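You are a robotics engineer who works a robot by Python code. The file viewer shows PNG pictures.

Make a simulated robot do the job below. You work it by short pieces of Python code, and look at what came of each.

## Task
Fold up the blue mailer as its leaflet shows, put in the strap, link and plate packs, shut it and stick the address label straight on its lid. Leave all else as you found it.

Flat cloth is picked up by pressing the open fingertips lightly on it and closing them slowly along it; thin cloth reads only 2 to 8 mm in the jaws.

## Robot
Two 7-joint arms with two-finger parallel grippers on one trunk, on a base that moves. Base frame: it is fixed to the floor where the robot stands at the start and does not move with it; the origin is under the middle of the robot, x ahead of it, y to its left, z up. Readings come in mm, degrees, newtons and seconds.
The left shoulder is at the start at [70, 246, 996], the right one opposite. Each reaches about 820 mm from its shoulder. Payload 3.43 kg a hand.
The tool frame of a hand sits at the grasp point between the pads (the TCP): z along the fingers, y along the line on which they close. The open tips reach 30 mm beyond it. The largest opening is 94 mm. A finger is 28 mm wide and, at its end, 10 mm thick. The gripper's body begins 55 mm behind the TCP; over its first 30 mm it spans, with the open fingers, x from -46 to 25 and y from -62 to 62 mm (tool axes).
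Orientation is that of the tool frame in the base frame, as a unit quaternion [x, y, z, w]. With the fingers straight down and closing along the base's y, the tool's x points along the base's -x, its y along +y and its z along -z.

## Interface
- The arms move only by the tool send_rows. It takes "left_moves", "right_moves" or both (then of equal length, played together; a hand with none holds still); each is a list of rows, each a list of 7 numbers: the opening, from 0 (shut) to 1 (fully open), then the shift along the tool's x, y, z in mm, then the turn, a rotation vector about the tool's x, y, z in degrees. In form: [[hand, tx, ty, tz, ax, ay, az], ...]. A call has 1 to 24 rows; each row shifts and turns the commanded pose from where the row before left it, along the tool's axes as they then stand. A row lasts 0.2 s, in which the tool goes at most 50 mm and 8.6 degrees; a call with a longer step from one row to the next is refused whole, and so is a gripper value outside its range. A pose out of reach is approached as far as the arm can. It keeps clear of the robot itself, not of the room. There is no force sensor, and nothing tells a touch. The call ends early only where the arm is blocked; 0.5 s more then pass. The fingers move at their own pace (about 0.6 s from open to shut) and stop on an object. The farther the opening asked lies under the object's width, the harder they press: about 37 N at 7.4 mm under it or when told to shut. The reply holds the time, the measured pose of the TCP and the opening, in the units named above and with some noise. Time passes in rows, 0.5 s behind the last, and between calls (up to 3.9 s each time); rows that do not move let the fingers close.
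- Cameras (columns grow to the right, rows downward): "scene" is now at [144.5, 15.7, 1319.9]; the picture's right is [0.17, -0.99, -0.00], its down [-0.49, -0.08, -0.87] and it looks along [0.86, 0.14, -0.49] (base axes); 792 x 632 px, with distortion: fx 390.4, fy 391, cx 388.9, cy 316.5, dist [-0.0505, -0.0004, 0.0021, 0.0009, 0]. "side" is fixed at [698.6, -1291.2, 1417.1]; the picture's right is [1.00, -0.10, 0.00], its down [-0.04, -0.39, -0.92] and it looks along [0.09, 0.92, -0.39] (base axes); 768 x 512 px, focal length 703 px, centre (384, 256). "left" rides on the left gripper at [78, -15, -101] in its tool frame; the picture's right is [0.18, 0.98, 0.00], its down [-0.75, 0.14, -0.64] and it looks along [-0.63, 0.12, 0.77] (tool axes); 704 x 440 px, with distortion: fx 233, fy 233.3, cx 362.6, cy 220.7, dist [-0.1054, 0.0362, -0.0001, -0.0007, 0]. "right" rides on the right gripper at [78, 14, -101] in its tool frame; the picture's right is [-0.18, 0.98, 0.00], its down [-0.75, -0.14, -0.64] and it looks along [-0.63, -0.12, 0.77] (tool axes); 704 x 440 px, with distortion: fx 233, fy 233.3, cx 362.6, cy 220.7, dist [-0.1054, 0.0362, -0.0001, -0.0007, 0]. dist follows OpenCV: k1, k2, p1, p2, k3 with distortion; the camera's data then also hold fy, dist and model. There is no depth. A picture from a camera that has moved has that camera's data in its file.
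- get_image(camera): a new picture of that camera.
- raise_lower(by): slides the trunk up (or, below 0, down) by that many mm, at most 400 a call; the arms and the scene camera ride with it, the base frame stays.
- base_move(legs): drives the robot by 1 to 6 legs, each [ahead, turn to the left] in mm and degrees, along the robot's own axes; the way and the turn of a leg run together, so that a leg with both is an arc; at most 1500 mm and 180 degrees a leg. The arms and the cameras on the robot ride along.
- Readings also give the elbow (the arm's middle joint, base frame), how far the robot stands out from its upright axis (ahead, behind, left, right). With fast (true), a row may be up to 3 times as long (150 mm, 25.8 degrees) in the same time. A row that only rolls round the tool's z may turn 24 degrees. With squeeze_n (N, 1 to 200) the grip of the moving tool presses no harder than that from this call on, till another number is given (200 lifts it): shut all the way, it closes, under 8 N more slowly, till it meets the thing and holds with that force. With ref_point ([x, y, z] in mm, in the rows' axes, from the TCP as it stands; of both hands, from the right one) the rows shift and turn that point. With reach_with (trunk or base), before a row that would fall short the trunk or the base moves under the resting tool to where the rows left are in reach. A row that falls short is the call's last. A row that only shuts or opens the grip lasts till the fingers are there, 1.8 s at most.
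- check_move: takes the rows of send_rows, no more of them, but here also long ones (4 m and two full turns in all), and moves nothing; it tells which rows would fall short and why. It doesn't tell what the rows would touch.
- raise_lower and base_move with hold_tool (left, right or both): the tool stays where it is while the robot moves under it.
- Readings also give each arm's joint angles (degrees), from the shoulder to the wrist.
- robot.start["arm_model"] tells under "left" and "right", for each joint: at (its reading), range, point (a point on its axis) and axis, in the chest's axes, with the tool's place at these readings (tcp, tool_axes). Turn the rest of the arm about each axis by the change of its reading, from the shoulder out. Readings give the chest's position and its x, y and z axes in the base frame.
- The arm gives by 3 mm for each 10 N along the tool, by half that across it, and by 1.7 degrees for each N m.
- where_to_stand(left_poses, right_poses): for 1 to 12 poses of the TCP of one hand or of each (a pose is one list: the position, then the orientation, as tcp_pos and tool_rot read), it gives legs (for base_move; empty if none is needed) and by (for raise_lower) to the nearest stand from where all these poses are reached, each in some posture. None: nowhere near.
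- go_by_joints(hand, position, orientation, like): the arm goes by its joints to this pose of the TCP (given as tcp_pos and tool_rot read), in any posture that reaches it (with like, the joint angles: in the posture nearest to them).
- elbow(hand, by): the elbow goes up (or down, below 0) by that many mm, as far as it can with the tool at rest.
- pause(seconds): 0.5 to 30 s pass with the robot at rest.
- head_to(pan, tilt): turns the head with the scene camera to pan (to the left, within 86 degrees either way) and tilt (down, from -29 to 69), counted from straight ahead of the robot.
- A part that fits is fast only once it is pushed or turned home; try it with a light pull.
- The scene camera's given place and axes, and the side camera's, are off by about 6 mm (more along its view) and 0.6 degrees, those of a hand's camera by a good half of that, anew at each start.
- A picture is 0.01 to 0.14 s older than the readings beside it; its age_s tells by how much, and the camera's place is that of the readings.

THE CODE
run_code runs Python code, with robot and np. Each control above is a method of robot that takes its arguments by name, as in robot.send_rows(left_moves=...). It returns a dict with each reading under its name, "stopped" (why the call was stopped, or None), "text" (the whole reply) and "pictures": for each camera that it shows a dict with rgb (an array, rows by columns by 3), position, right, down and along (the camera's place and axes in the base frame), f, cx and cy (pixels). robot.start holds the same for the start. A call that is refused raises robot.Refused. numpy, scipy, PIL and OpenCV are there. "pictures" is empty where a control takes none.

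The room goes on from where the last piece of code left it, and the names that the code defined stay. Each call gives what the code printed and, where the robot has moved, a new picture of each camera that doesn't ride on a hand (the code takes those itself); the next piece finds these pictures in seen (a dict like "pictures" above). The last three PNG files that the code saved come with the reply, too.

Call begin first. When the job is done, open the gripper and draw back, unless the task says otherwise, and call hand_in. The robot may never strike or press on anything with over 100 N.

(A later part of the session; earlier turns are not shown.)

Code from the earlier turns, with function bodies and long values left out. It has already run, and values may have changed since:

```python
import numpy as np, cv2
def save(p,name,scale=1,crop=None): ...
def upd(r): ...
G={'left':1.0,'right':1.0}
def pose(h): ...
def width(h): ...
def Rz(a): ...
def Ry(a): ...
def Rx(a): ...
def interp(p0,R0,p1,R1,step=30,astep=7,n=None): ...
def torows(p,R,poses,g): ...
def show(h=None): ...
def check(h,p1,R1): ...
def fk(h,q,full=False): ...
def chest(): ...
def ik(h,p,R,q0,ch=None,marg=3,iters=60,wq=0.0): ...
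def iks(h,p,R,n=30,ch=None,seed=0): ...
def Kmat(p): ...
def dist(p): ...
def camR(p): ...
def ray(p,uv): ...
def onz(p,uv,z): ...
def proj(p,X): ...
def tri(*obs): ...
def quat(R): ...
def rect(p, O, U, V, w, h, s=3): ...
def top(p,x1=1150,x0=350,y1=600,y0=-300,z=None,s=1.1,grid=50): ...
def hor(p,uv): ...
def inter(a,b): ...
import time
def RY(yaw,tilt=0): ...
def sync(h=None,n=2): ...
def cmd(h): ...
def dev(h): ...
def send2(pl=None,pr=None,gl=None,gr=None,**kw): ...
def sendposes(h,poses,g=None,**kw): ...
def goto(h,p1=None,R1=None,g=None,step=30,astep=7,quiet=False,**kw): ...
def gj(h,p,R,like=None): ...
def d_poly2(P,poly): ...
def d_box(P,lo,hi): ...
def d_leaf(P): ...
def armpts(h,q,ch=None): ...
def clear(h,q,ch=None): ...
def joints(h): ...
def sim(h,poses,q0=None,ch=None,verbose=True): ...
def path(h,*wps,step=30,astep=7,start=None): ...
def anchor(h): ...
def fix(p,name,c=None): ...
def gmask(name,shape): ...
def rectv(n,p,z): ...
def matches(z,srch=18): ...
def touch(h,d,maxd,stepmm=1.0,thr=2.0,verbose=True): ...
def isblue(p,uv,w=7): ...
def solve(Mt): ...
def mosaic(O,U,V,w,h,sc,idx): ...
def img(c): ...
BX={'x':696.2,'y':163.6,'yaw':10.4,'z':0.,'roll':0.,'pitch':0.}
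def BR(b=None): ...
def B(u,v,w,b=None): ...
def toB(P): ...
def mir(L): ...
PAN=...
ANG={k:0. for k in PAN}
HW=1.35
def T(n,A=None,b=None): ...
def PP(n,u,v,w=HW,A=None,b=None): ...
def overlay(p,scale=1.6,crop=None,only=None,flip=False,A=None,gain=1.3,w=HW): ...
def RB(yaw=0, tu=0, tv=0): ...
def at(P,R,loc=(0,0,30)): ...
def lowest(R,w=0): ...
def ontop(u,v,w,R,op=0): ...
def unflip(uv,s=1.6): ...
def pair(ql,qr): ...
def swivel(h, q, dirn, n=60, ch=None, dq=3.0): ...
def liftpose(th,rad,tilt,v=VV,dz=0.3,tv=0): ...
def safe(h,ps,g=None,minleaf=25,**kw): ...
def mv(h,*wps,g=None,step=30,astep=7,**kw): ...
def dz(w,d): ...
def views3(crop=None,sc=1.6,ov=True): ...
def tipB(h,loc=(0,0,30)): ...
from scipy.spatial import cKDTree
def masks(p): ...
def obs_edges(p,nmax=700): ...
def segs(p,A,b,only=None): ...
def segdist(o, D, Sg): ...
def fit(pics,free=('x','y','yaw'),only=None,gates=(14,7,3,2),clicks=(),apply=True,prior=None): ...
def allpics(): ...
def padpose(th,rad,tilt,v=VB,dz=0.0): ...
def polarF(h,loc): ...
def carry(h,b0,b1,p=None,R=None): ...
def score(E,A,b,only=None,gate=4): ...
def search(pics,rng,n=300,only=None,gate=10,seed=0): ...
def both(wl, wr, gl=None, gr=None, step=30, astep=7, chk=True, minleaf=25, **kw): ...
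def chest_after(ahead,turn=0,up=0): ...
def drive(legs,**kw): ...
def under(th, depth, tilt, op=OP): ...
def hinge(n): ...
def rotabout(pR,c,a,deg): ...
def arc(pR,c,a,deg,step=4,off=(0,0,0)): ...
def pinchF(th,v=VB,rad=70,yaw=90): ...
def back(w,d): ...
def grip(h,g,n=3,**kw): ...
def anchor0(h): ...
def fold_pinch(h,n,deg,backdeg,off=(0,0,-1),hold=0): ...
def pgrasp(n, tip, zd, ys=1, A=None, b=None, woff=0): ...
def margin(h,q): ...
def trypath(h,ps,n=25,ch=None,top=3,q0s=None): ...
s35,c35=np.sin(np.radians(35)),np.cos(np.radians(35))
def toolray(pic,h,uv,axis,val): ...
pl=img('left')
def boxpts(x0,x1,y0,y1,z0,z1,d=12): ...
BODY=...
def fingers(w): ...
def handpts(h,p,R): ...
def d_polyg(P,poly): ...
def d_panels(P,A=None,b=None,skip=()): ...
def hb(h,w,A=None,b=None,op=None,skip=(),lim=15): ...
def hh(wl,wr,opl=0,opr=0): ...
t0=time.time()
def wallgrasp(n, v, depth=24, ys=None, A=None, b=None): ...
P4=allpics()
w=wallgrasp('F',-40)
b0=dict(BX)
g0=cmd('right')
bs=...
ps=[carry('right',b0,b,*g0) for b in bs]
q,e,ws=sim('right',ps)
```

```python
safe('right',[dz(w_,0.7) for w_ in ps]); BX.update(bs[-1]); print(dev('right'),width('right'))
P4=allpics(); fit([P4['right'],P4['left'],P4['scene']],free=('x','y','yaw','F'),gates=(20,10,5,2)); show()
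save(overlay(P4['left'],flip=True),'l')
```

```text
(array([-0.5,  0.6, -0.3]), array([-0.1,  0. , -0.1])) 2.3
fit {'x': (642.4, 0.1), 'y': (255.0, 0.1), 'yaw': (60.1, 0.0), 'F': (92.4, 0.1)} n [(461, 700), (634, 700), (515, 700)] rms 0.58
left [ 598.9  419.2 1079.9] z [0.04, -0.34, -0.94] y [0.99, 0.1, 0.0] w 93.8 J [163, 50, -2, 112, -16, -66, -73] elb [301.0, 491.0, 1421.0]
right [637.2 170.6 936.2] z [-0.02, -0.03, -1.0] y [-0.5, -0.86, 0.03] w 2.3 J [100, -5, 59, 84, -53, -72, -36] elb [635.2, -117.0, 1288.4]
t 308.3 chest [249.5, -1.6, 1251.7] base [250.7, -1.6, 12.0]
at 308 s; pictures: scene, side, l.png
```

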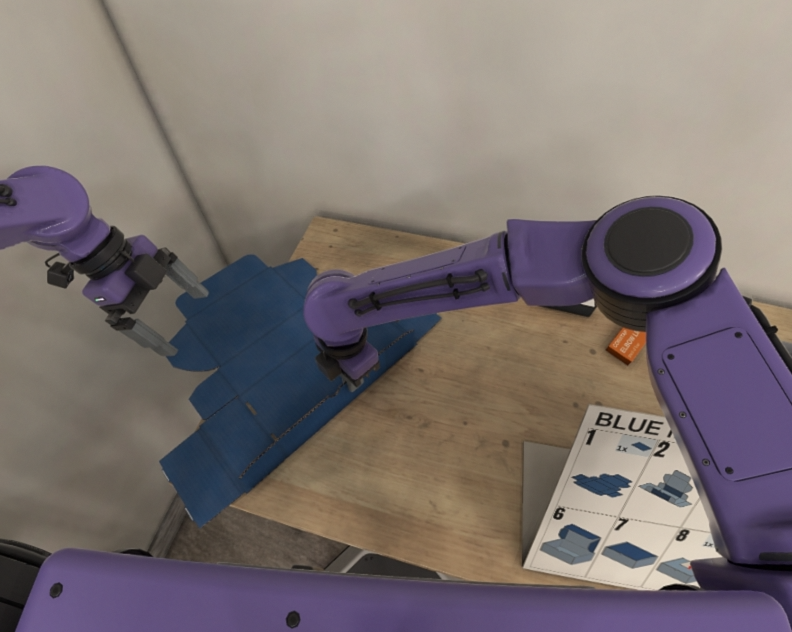

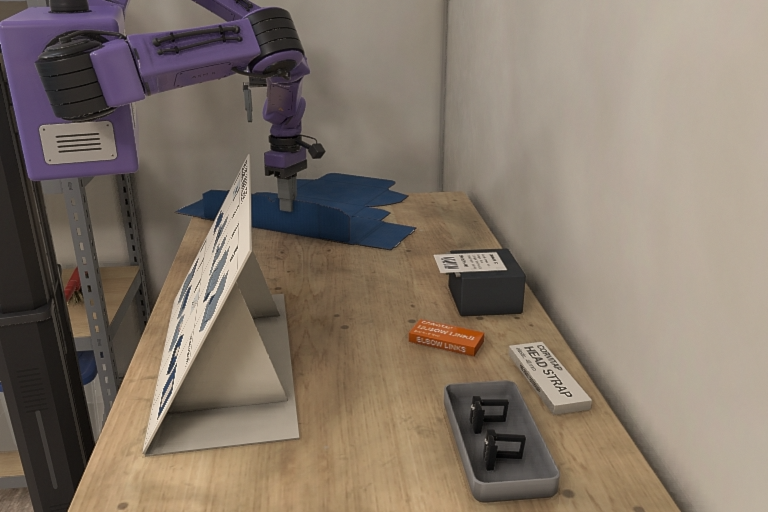

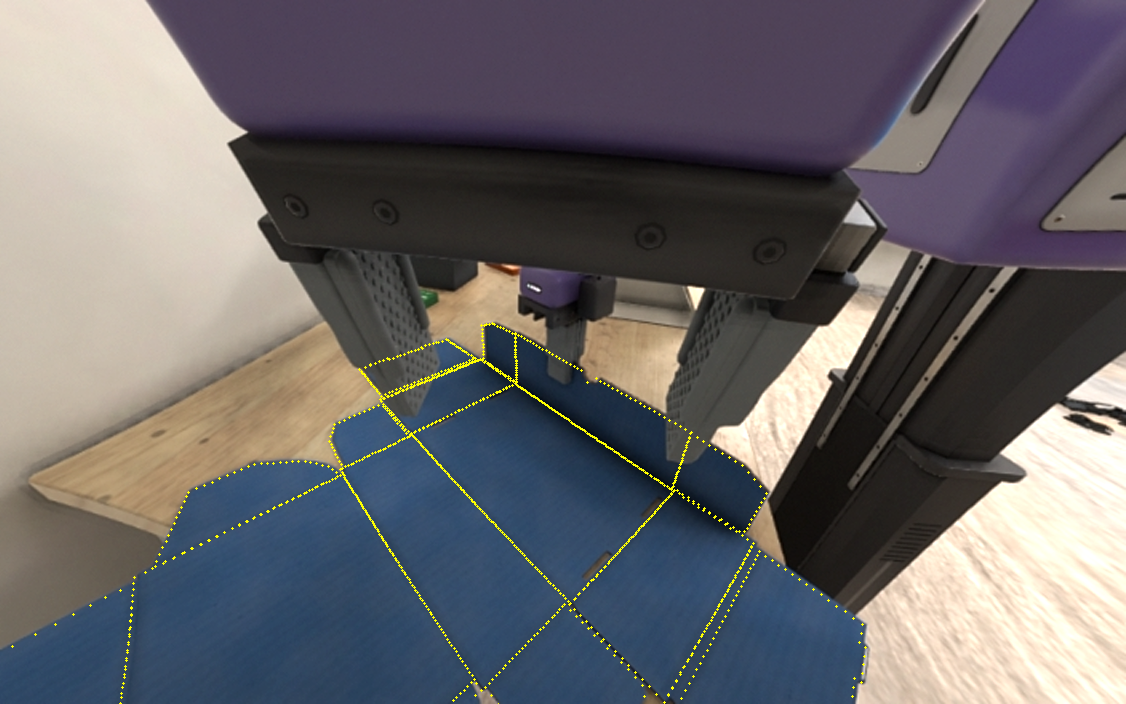

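```python
def earK(k,side='L',tip=(126,165),tilt=35,A=None):
    s_,c_=np.sin(np.radians(tilt)),np.cos(np.radians(tilt)); sg=1 if side=='L' else -1
    return pgrasp('eK'+side,(tip[0],tip[1]*sg),(-s_,-c_*sg),sg,dict(ANG if A is None else A,K=k))
G['left']=0.3
ps=[back(earK(0),45)]+[earK(k) for k in range(0,141,10)]
res=trypath('left',ps,n=40,top=5)
for o in res: print(round(o[0]),np.round(o[1]),np.round(o[2]),o[3])
q=res[0][1]
for w_ in ps[::2]:
    q,e,pts=ik('left',*w_,q); print(w_[0],np.round(q),pts[3],pts[5])
print(earK(0)[0]+earK(0)[1]@[14,0,30],earK(0)[0]+earK(0)[1]@[-14,0,30])
G['left']=1
```

```text
Traceback (most recent call last):
  File "code66", line 9, in <module>
    q=res[0][1]
      ~~~^^^
IndexError: list index out of range
at 308 s; pictures: none, as the robot has not moved
```

```python
G['left']=0.3; t0=time.time()
seeds=[np.array(x,float) for x in([64,50,24,48,98,-131,159],[80,40,0,60,98,-120,150],[60,70,40,60,90,-120,150],[90,20,-20,60,120,-120,140])]
rows_=[]
for yaw in (55,65,75):
  for xc in (600,630,660):
    t=np.radians(yaw); yc=446-126*np.sin(t)-165*np.cos(t); b=dict(BX,x=xc,y=yc,yaw=yaw)
    ps=[pgrasp('eKL',(126,165),(-s35,-c35),1,dict(ANG,K=k),b) for k in range(0,141,10)]; ps=[back(ps[0],35)]+ps
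    for up_ in (0,-40,-80):
        ch=chest_after(0,0,up_); q0s=[q for q,e,_ in (ik('left',*ps[0],s_,ch) for s_ in seeds) if e<1]
        for o in trypath('left',ps,ch=ch,top=1,q0s=q0s): rows_.append((o[0],yaw,xc,round(yc),up_,np.round(o[1]),np.round(o[2]),o[3]))
rows_.sort(key=lambda r:-r[0])
for r_ in rows_[:10]: print(round(r_[0]),*r_[1:])
G['left']=1; print(time.time()-t0)
```

```text
9 65 660 262 0 [  60.   53.   28.   45.  102. -133.  162.] [102.  70.  -3. 132. 143. -88. -71.] {'wallL': 61, 'table': 14}
8 65 630 262 0 [  61.   56.   25.   49.  101. -134.  159.] [109.  80. -13. 133. 133. -83. -74.] {'shelf': 51, 'wallL': 61, 'table': 14}
7 65 600 262 0 [  61.   58.   24.   53.  100. -135.  156.] [119.  82. -27. 133. 128. -85. -73.] {'shelf': 34, 'wallL': 61, 'table': 34}
5 75 660 282 0 [  66.   60.   20.   62.  101. -124.  147.] [  85.   70.   12.  135.  157. -102.  -69.] {'table': 14}
5 55 600 248 -40 [  70.   57.   24.   50.   94. -140.  167.] [154.  71. -57. 137. 117. -74. -68.] {'shelf': 44, 'wallL': 42, 'table': 19}
4 75 630 282 0 [  65.   62.   19.   64.  100. -126.  145.] [ 74.  81.  19. 135. 144. -96. -75.] {'shelf': 43, 'table': 20}
2 65 660 262 -40 [  75.   58.   18.   59.   94. -127.  157.] [128.  72. -26. 140. 141. -83. -74.] {'shelf': 65, 'wallL': 61, 'table': 14}
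1 65 630 262 -40 [  77.   61.   16.   62.   93. -128.  154.] [136.  74. -38. 141. 136. -85. -73.] {'shelf': 59, 'wallL': 61, 'table': 14}
1 75 600 282 0 [  65.   62.   13.   65.  107. -133.  145.] [  83.   63.    0.  135.  163. -122.  -53.] {'shelf': 58, 'table': 46}
6.108483552932739
at 308 s; pictures: none, as the robot has not moved
```

```python
def slide(h,x,y,yaw,n=None,up=0.0):
    b0=dict(BX); g0=cmd(h)
    n=n or int(max(np.hypot(x-b0['x'],y-b0['y'])/10,abs(yaw-b0['yaw'])/3))+1
    bs=[dict(BX,x=b0['x']+(x-b0['x'])*t,y=b0['y']+(y-b0['y'])*t,yaw=b0['yaw']+(yaw-b0['yaw'])*t) for t in np.linspace(0,1,n+1)[1:]]
    safe(h,[dz(carry(h,b0,b,*g0),up) for b in bs]); BX.update(bs[-1])
slide('right',645,264,65)
P4=allpics(); fit([P4['right'],P4['left'],P4['scene']],free=('x','y','yaw','F'),gates=(10,5,2))
pre=back(earK(0),35); G['left']=0.3
q0,e,_=ik('left',*pre,[61,56,25,49,101,-134,159]); print(np.round(q0),e)
ent=(np.array([540,500,1060.]),earK(70)[1])
rev=path('left',(pre[0]+[0,0,70],None),ent,start=pre,step=20,astep=6)
qe,e,ws=sim('left',rev,q0); print(hb('left',ent),ws)
qs=joints('left')
for t in np.linspace(0,1,9):
    q=qs+(qe-qs)*t; c,C=chest(); print(C@fk('left',q)[0]+c,{k:v for k,v in clear('left',q).items() if v<120},pair(q,joints('right')))
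G['left']=1
```

```text
fit {'x': (644.7, 0.1), 'y': (262.7, 0.1), 'yaw': (64.7, 0.0), 'F': (91.9, 0.1)} n [(387, 700), (616, 700), (514, 700)] rms 0.59
[  60.   54.   27.   46.  102. -134.  161.] 0.028448133568054635
sim left err 0.0 q [156, 33, -47, 115, 82, -77, 73] {'shelf': 77, 'wallL': 59}
{} {'leaf': 455, 'shelf': 77, 'wallL': 59, 'wallB': 528, 'table': 111, 'disp': 732}
[ 599.9  418.7 1078.7] {'shelf': 71} 164
[ 575.7  408.6 1064.8] {'shelf': 72} 164
[ 557.7  401.5 1057. ] {'shelf': 74} 172
[ 546.3  399.1 1053.5] {'shelf': 76} 179
[ 540.9  403.  1052.5] {'shelf': 78} 197
[ 539.9  414.5 1052.7] {'shelf': 80} 215
[ 541.1  434.5 1053.7] {'shelf': 81} 239
[ 542.   463.1 1055.9] {'shelf': 82} 268
[ 540.  500. 1060.] {'shelf': 84} 287
at 309 s; pictures: scene, side
```

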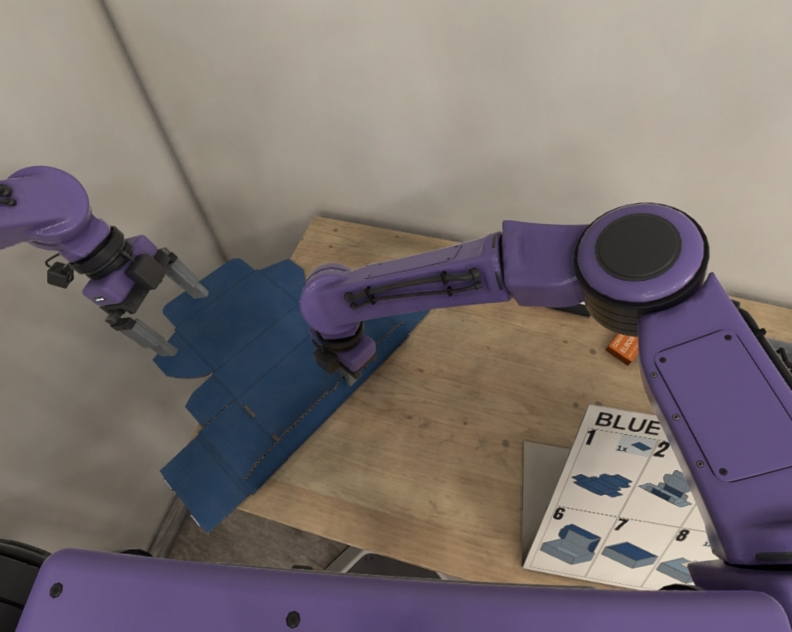

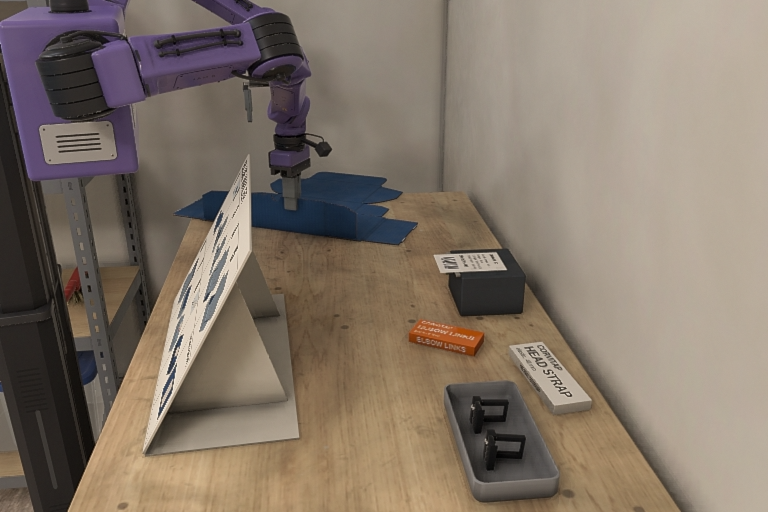

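```python
grip('right',0.3); mv('right',(cmd('right')[0]+[0,0,40],None))
holdR=ontop(25,0,2.7,RB(90,8,0))
mv('right',(holdR[0]+[0,0,95],holdR[1]),g=0); mv('right',dz(holdR,10)); mv('right',dz(holdR,-4),step=4); print(dev('right')[0],clear('right',joints('right'))['leaf'])
grip('left',0.3); gj('left',*ent,like=qe); show('left')
ps=rev[::-1][1:]+[pre]; print([hb('left',w_,op=28,lim=12) for w_ in ps[-6:]])
safe('left',ps[:-4]); show('left')
P4=allpics(); fit([P4['left'],P4['right'],P4['scene']],free=('x','y','yaw'),gates=(10,5,2)); save(overlay(P4['left']),'l')
```

```text
[ 0.5 -0.2  4.8] 48
left [ 539.4  499.7 1059. ] z [0.66, -0.53, -0.54] y [-0.4, -0.85, 0.34] w 28.1 J [156, 33, -47, 115, 82, -77, 74] elb [337.2, 446.6, 1449.0]
t 320.8 chest [249.1, -1.3, 1246.2] base [250.7, -1.6, 12.0]
[{}, {}, {}, {}, {}, {}]
left [519.6 504.6 923.4] z [0.49, -0.87, 0.0] y [-0.0, 0.0, 1.0] w 28.1 J [89, 66, 12, 68, 84, -122, 156] elb [332.9, 533.3, 1218.1]
t 323.7 chest [249.0, -1.3, 1246.5] base [250.7, -1.6, 12.0]
fit {'x': (643.9, 0.1), 'y': (262.4, 0.1), 'yaw': (64.6, 0.0)} n [(515, 700), (444, 700), (562, 700)] rms 0.72
at 324 s; pictures: scene, side, l.png
```

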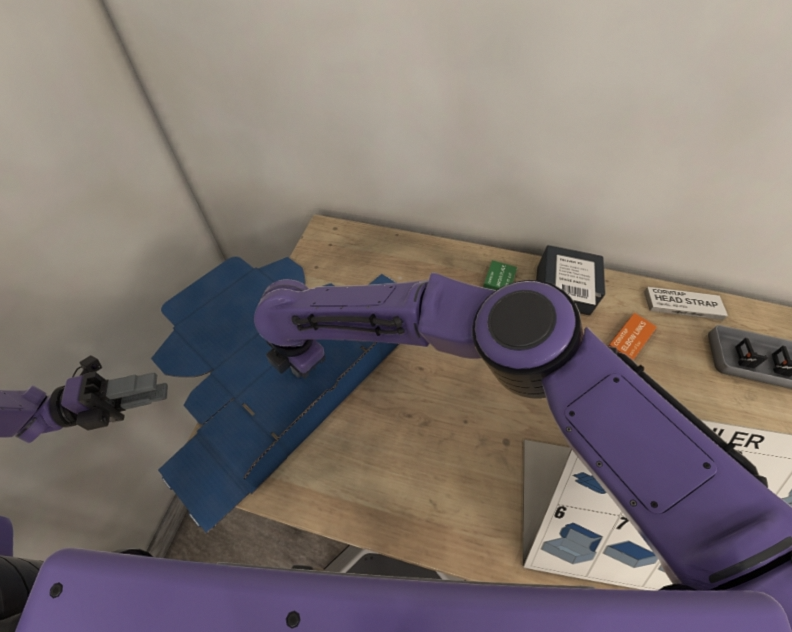

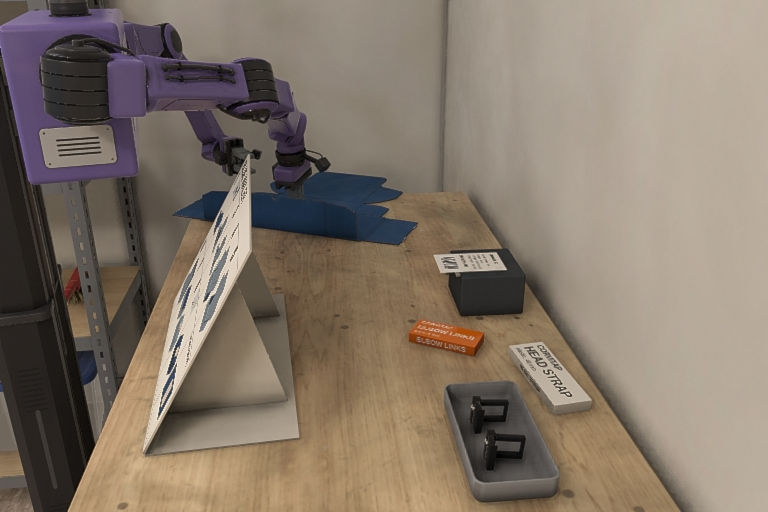

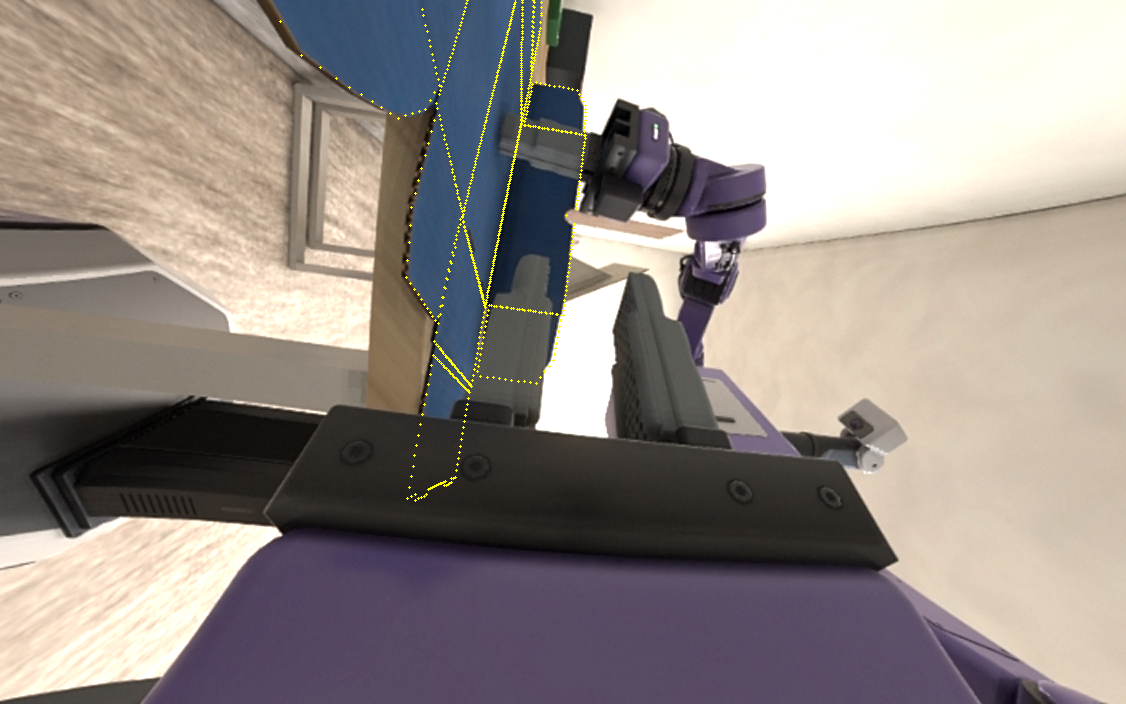

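```python
w=earK(0); print(w[0]+w[1]@[14,0,30],w[0]+w[1]@[-14,0,30])
mv('left',back(w,35),step=18); print(dev('left')); mv('left',w,step=12); print(dev('left'),np.round(joints('left')))
pl=img('left'); save(overlay(pl),'l')
print(grip('left',0,squeeze_n=45),dev('left'))
```

```text
[560.9 453.8 851.4] [536.5 440.  851.4]
(array([1.1, 0.3, 1.4]), array([-0.1, -0.1, -0.2]))
(array([0.2, 2. , 1.1]), array([-0.1,  0.1, -0.1])) [  67.   55.   24.   56.   94. -125.  153.]
1.8 (array([0.3, 2. , 1.2]), array([-0. ,  0.2, -0.2]))
at 327 s; pictures: scene, side, l.png
```

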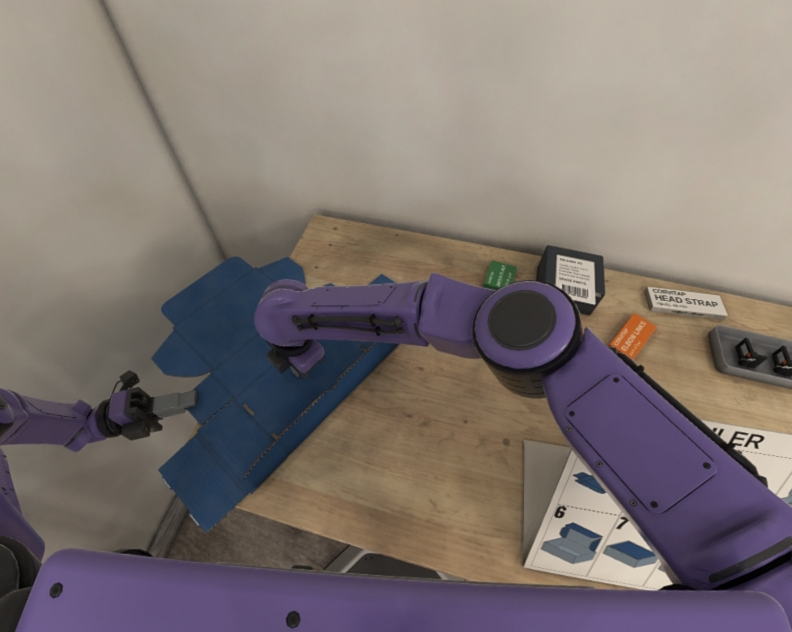

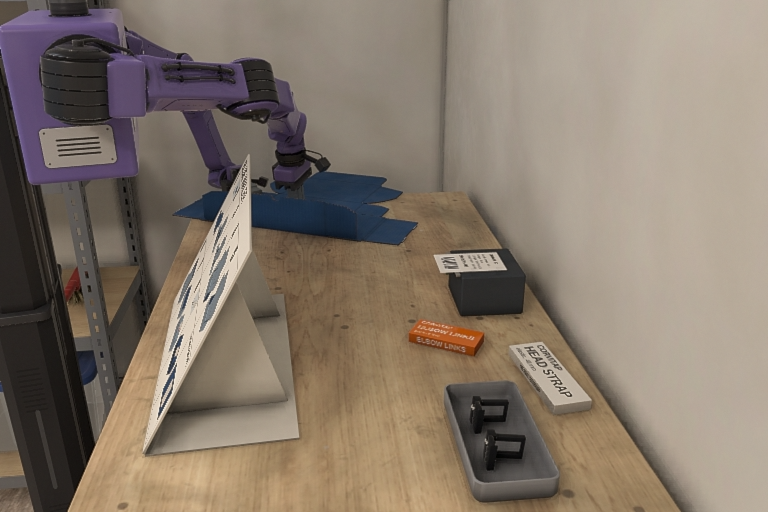

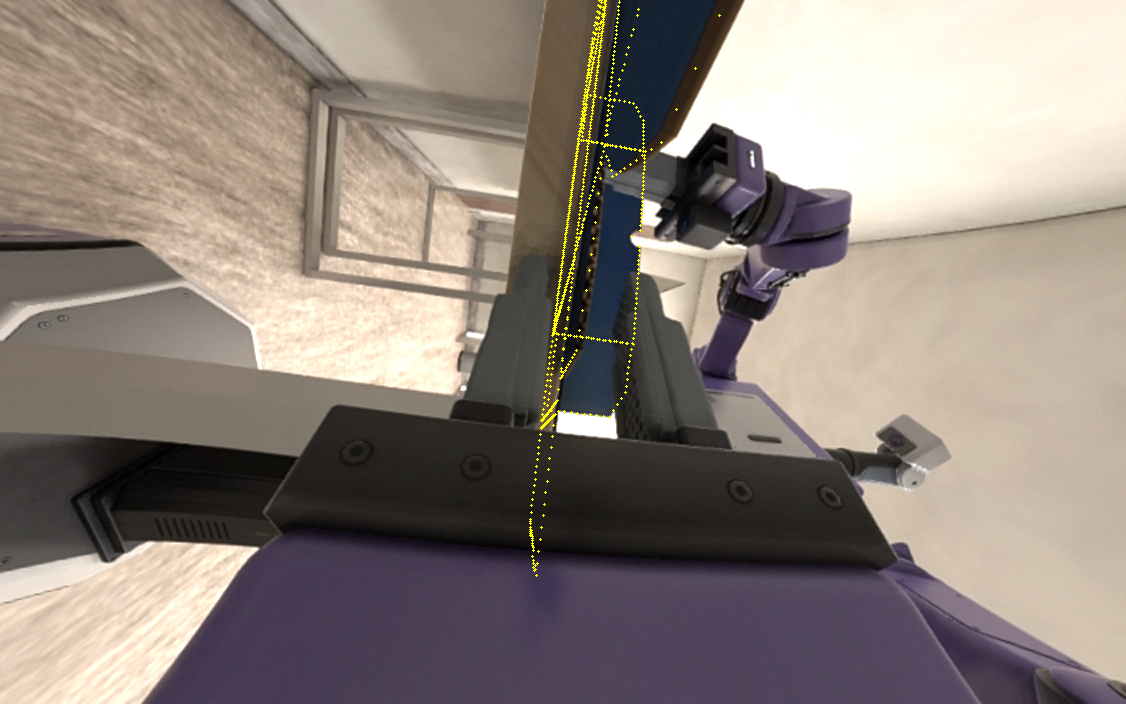

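```python
c,a=hinge('K'); g0=cmd('left')
psK=arc(g0,c,a,140,step=4)
safe('left',psK[:16]); print(dev('left'),width('left'),dev('right'),np.round(joints('left')))
ANG['K']=64
P4=allpics(); fit([P4['left'],P4['right'],P4['scene'],P4['side']],free=('x','y','yaw','K','lid'),gates=(14,7,3,2)); save(overlay(P4['left']),'l'); save(overlay(P4['scene'],2.2,(100,130,500,560)),'s')
```

```text
(array([-0.1,  1.3,  2.8]), array([-0. ,  0.1,  0.1])) 1.8 (array([ 1. , -0.1,  4.8]), array([ 0.2, -0.2, -0.2])) [130.  47. -31. 112.  89. -70.  55.]
fit {'x': (645.4, 0.1), 'y': (262.0, 0.1), 'yaw': (64.9, 0.0), 'K': (66.0, 0.1), 'lid': (-4.1, 0.2)} n [(523, 689), (173, 428), (554, 700), (585, 700)] rms 0.86
at 331 s; pictures: scene, side, l.png, s.png
```

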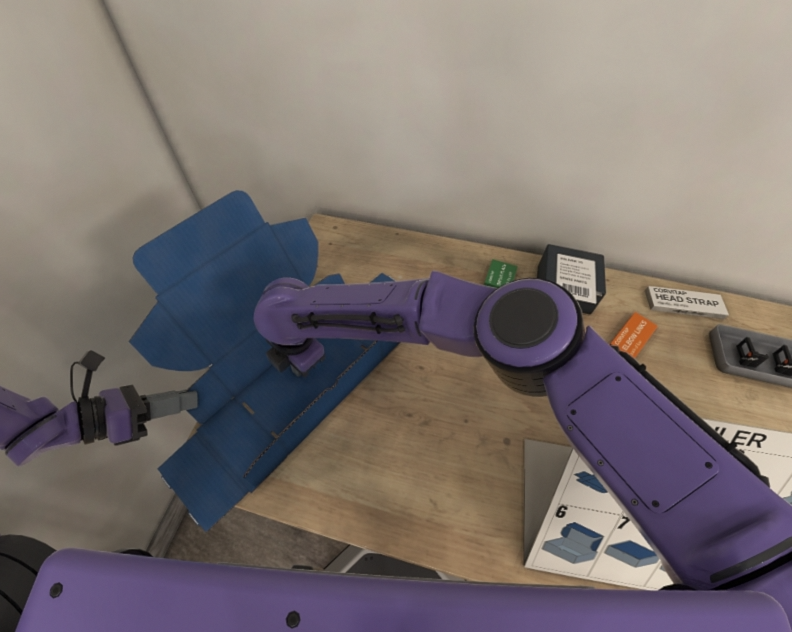

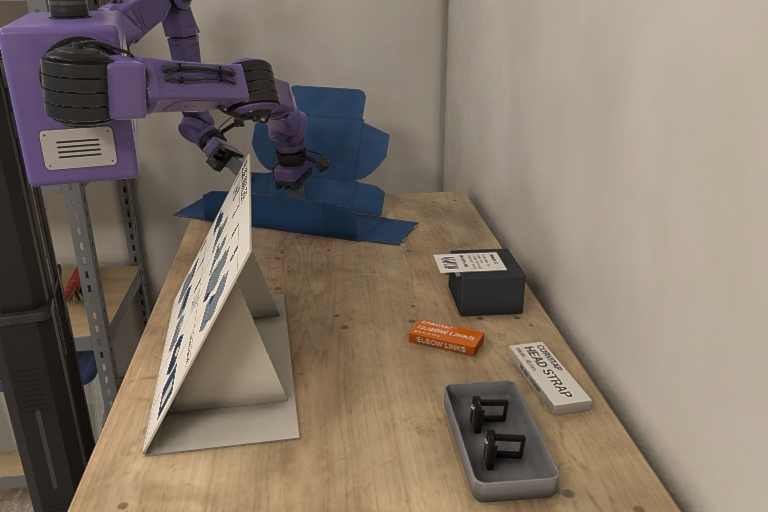

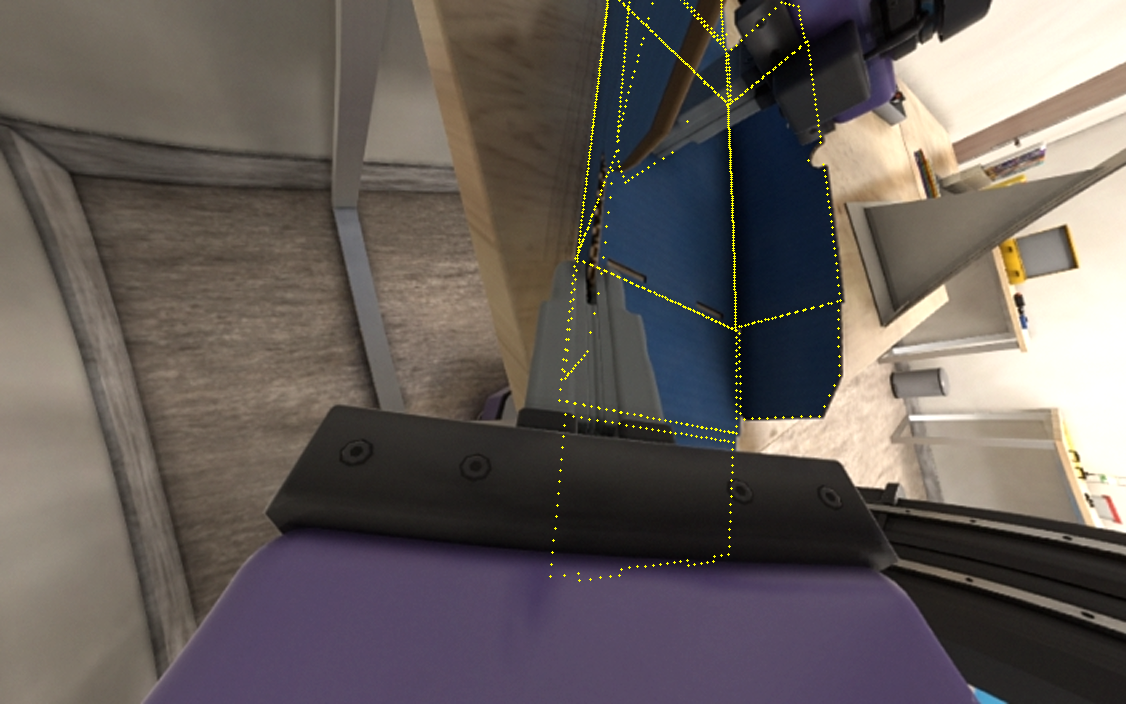

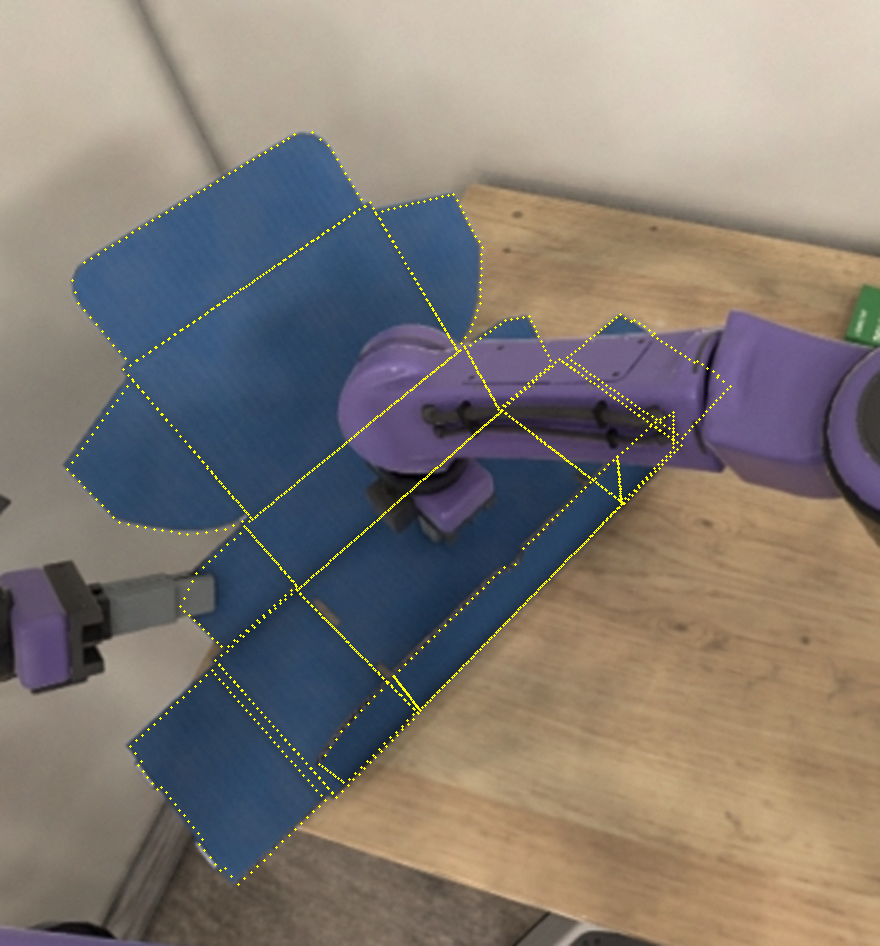

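```python
safe('left',psK[16:18])
mv('right',(cmd('right')[0]+[0,0,20],None),(B(0,0,125),RB(90)),([730,20,1030],RY(110,0)),g=0); print(dev('left'),clear('right',joints('right'))['leaf'])
ANG['K']=72; P4=allpics(); fit([P4['left'],P4['right'],P4['scene'],P4['side']],free=('x','y','yaw','K','lid'),gates=(14,7,3,2))
print(hb('right',cmd('right'),dict(ANG,K=140,lid=5),lim=60))
safe('left',psK[18:29]); ANG['K']=116; ANG['lid']=1; print(dev('left'),np.round(joints('left')),clear('left',joints('left')))
P4=allpics(); fit([P4['left'],P4['right'],P4['scene'],P4['side']],free=('x','y','yaw','K','lid'),gates=(14,7,3,2)); save(overlay(P4['right'],flip=True),'r'); save(overlay(P4['left']),'l')
```

```text
(array([2.8, 0.2, 1. ]), array([-0.5,  0.1, -0.2])) 131
fit {'x': (643.9, 0.1), 'y': (260.9, 0.1), 'yaw': (64.1, 0.0), 'K': (74.0, 0.1), 'lid': (-4.6, 0.2)} n [(547, 700), (450, 525), (508, 700), (520, 700)] rms 0.85
{}
(array([0.8, 0.1, 1.8]), array([-0.4, -0. , -0.2])) [133.  57. -32. 136. 132. -71. -39.] {'leaf': 453, 'shelf': 79, 'wallL': 193, 'wallB': 624, 'table': 47, 'disp': 649}
fit {'x': (645.0, 0.1), 'y': (260.1, 0.1), 'yaw': (64.4, 0.0), 'K': (116.8, 0.1), 'lid': (-2.8, 0.1)} n [(610, 700), (432, 536), (411, 700), (512, 700)] rms 0.83
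at 338 s; pictures: scene, side, r.png, l.png
```

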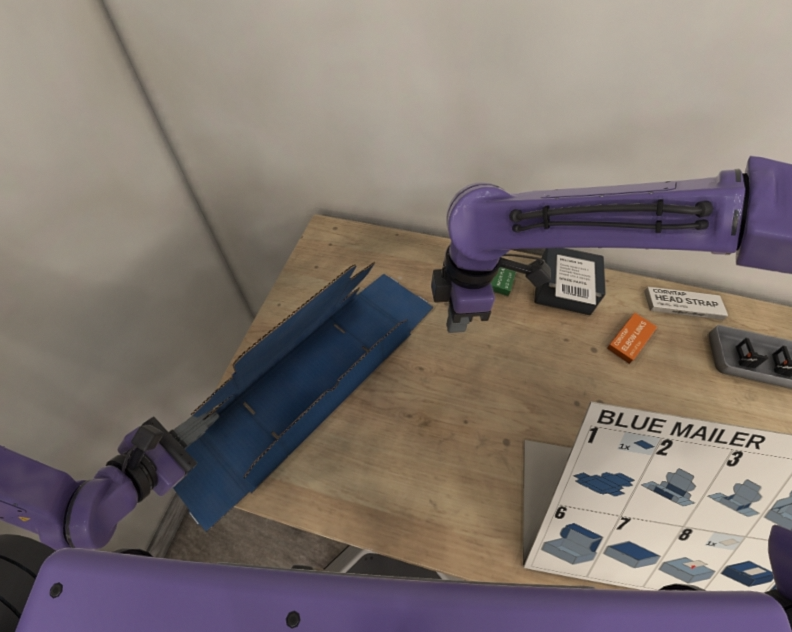

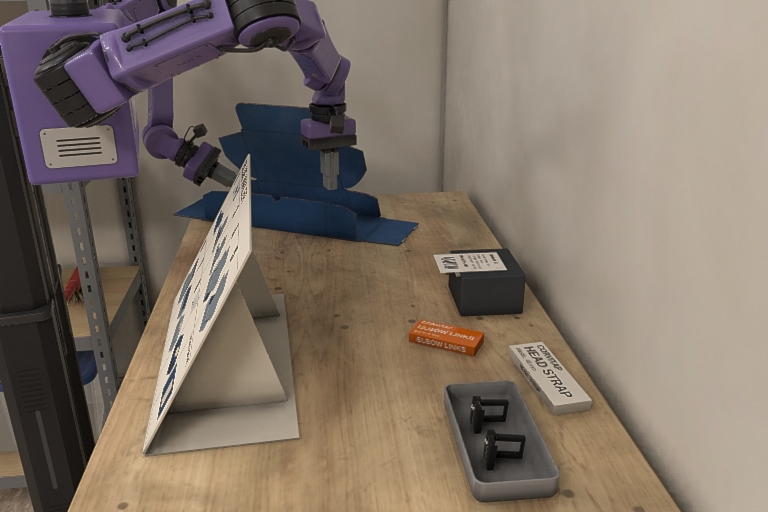

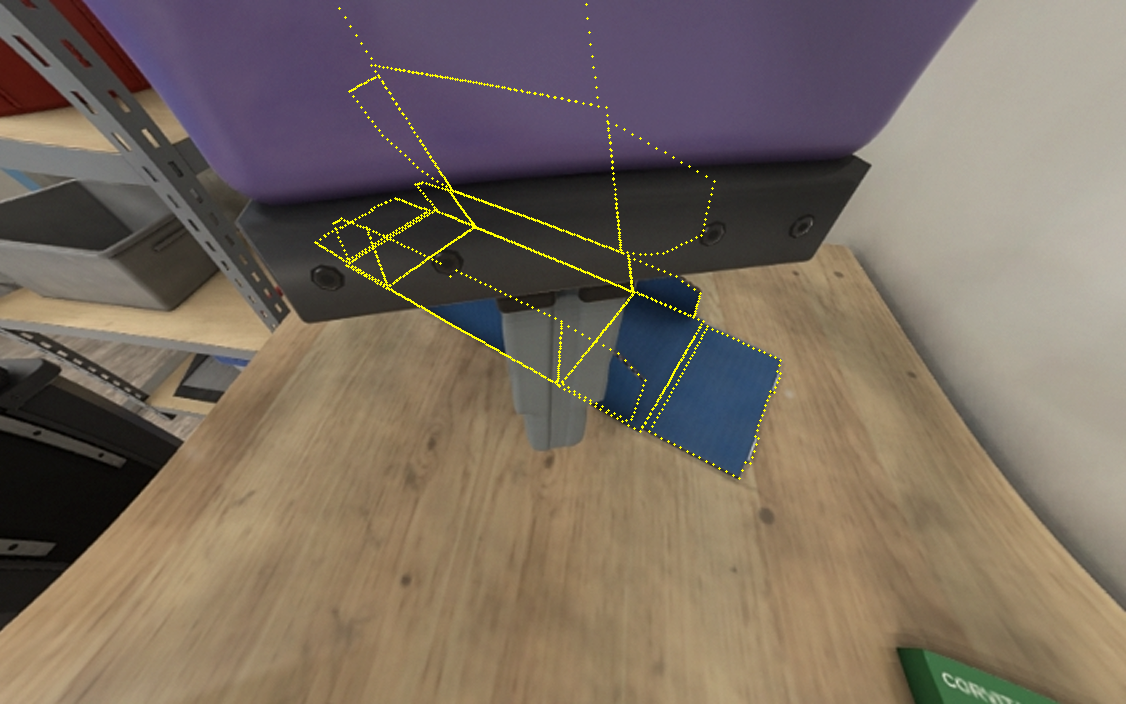

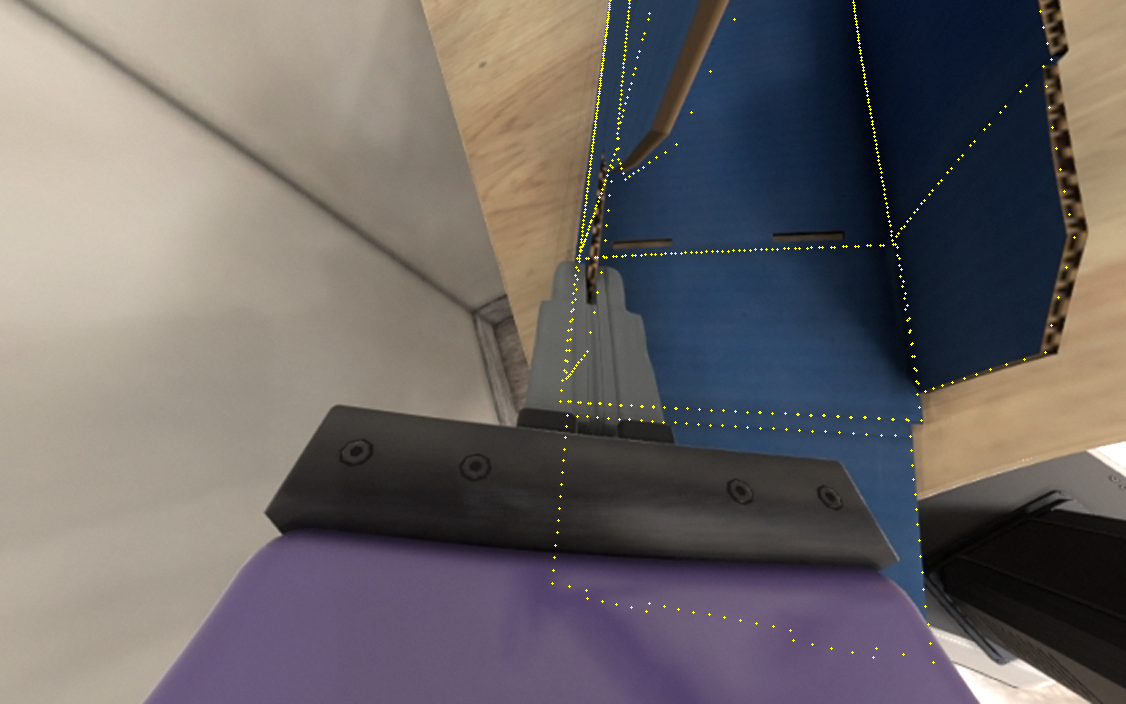

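```python
safe('left',psK[29:33]); print(dev('left')); upd(robot.pause(seconds=1)); ANG['K']=132
P4=allpics(); fit([P4['left'],P4['right'],P4['scene'],P4['side']],free=('x','y','yaw','K','lid'),gates=(14,7,3,2),apply=False)
safe('left',arc(psK[32],c,a,-42)); print(dev('left'))
grip('left',[.08,.12,.16,.2,.25],n=5); upd(robot.pause(seconds=2)); ANG['K']=90; ANG['lid']=-2
P4=allpics(); fit([P4['left'],P4['right'],P4['scene'],P4['side']],free=('x','y','yaw','K','lid'),gates=(14,7,3,2)); save(overlay(P4['left']),'l')
```

```text
(array([ 1.7, -0.3,  2.2]), array([-0.4,  0.2, -0.3]))
fit {'x': (646.1, 0.1), 'y': (261.8, 0.1), 'yaw': (64.7, 0.0), 'K': (131.9, 0.1), 'lid': (-0.3, 0.1)} n [(598, 700), (444, 520), (444, 700), (537, 700)] rms 0.8
(array([ 0.8, -1.1,  2.5]), array([-0.2, -0.1, -0.3]))
fit {'x': (643.1, 0.1), 'y': (259.6, 0.1), 'yaw': (63.2, 0.0), 'K': (91.9, 0.1), 'lid': (-2.7, 0.2)} n [(554, 700), (443, 519), (507, 700), (554, 700)] rms 0.8
at 347 s; pictures: scene, side, l.png
```

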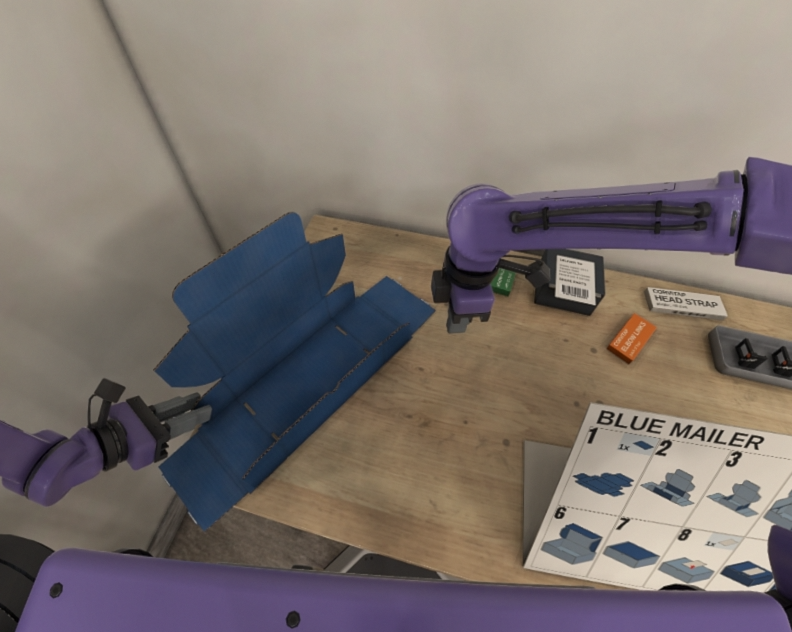

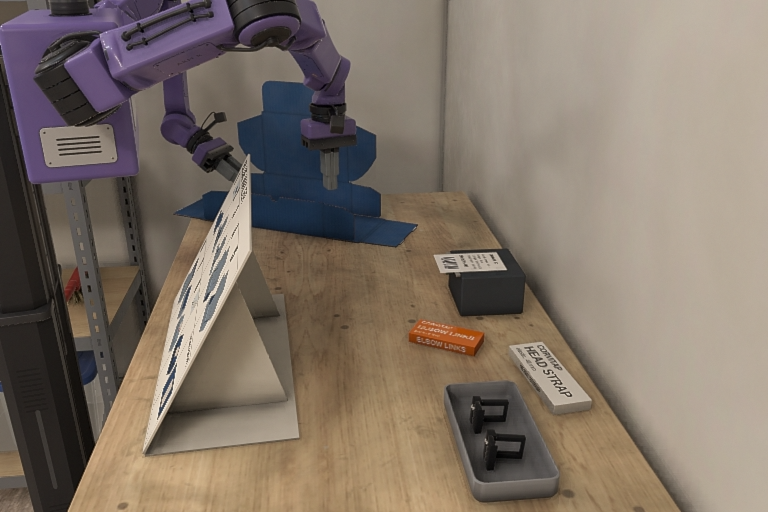

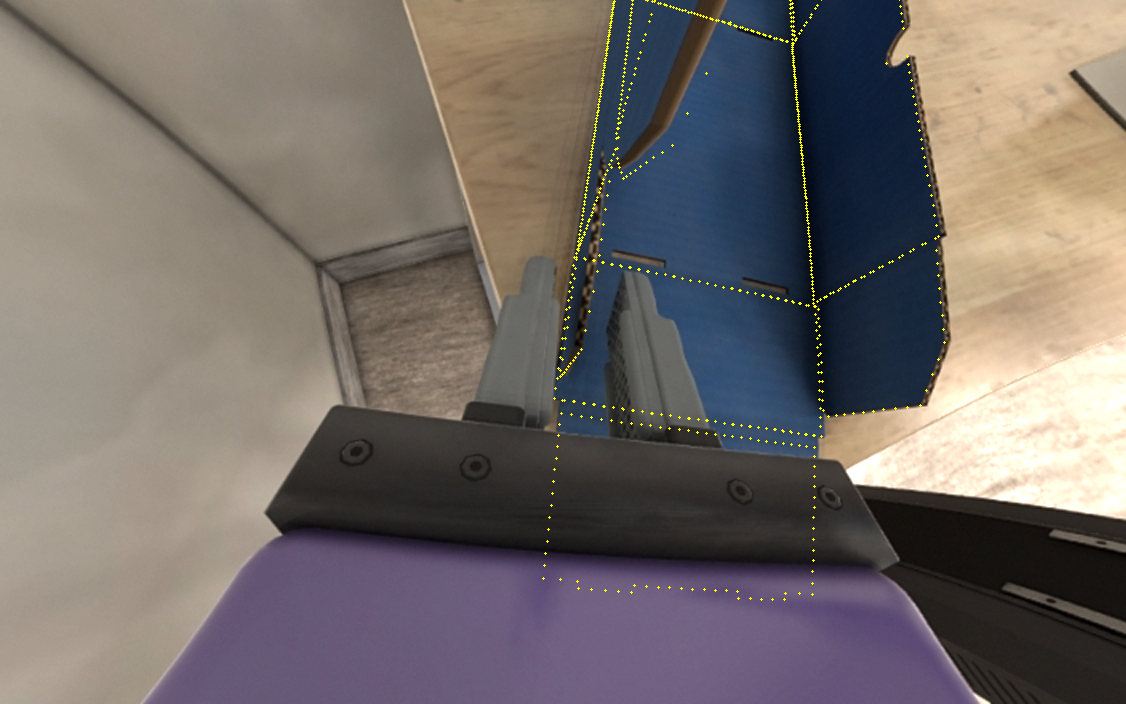

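```python
def orient(az,el,roll=0,b=None):
    # hand body lies toward azimuth az (box frame, from +u, CCW) at elevation el; roll 0: camera on top, y level
    a,e=np.radians([az,el]); z=-np.array([np.cos(a)*np.cos(e),np.sin(a)*np.cos(e),np.sin(e)]); x=np.array([-np.cos(a)*np.sin(e),-np.sin(a)*np.sin(e),np.cos(e)])
    return Rz((BX if b is None else b)['yaw'])@np.c_[x,np.cross(z,x),z]@Rz(roll)
FP0=np.vstack([boxpts(-14,14,-10,10,5,30,2.5),boxpts(-14,14,-15,15,-55,5,2.5)])
def pushpose(n,loc,R,A,face=-1,gap=0,b=None):
    # shut fingertips touch panel n near flat point loc; face -1: its outer face, +1: its inner face
    Rp,t=T(n,A,b); nrm=Rp[:,2]*face; c=Rp@np.array([*loc,HW+face*HW])+t; p=c-R@np.array([0,0,30.])
    L=(FP0@R.T+p-t)@Rp; ins=d_polyg(L[:,:2],PAN[n][3])<0.5
    s=((L[ins,2]-HW)*face-HW).min()
    return (p+nrm*(gap-s),R)
mv('left',back(cmd('left'),45)); grip('left',0)
P4=allpics(); fit([P4['left'],P4['right'],P4['scene'],P4['side']],free=('x','y','yaw','K','lid','F'),gates=(7,3,2))
def earpush(n,phis,el,az0,kaz,roll=0,rad=52,hgt=30):
    sg=1 if n[2]=='L' else -1; su=1 if n[1]=='K' else -1; out=[]
    for ph in phis:
        R=orient(az0+kaz*ph,el,roll); out.append(pushpose(n,(su*(76.5+hgt),sg*(118+rad)),R,dict(ANG,**{n:ph})))
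    return out
PH=list(range(0,141,10))
ps=earpush('eKL',PH,38,88,0.32)
for ph,w_ in zip(PH,ps): print(ph,toB(w_[0]+30*w_[1][:,2]),hb('left',w_,dict(ANG,eKL=ph),op=0,skip=('eKL',)))
st=(ps[0][0]+BR()[:,0]*6,ps[0][1])
sim('left',path('left',back(st,50),st)+ps)
```

```text
fit {'x': (643.3, 0.1), 'y': (259.5, 0.1), 'yaw': (63.2, 0.0), 'K': (92.3, 0.1), 'lid': (-3.3, 0.2), 'F': (91.0, 0.1)} n [(543, 700), (448, 535), (498, 700), (522, 700)] rms 0.81
0 [ 90.3 170.   31.9] {}
10 [ 79.4 171.5  31.5] {}
20 [ 69.6 171.3  31.1] {}
30 [ 61.  169.8  30.7] {}
40 [ 52.5 166.8  30.4] {}
50 [ 44.6 162.3  30.1] {}
60 [ 37.4 156.4  29.8] {}
70 [ 31.3 149.2  29.5] {}
80 [ 26.5 140.8  29.3] {}
90 [ 23.3 131.6  29.2] {}
100 [ 21.9 121.7  29.1] {'eFL': 8}
110 [ 22.3 111.7  29.2] {'eFL': 2}
120 [ 24.7 101.7  29.3] {'eFL': 2}
130 [28.8 92.5 29.4] {'F': 15, 'eFL': 1}
140 [33.1 85.6 29.6] {'F': 7, 'eFL': 1}
sim left err 22.5 q [-26, 67, 146, 137, 163, -67, -69] {'shelf': -28, 'table': 33}
at 349 s; pictures: scene, side
```

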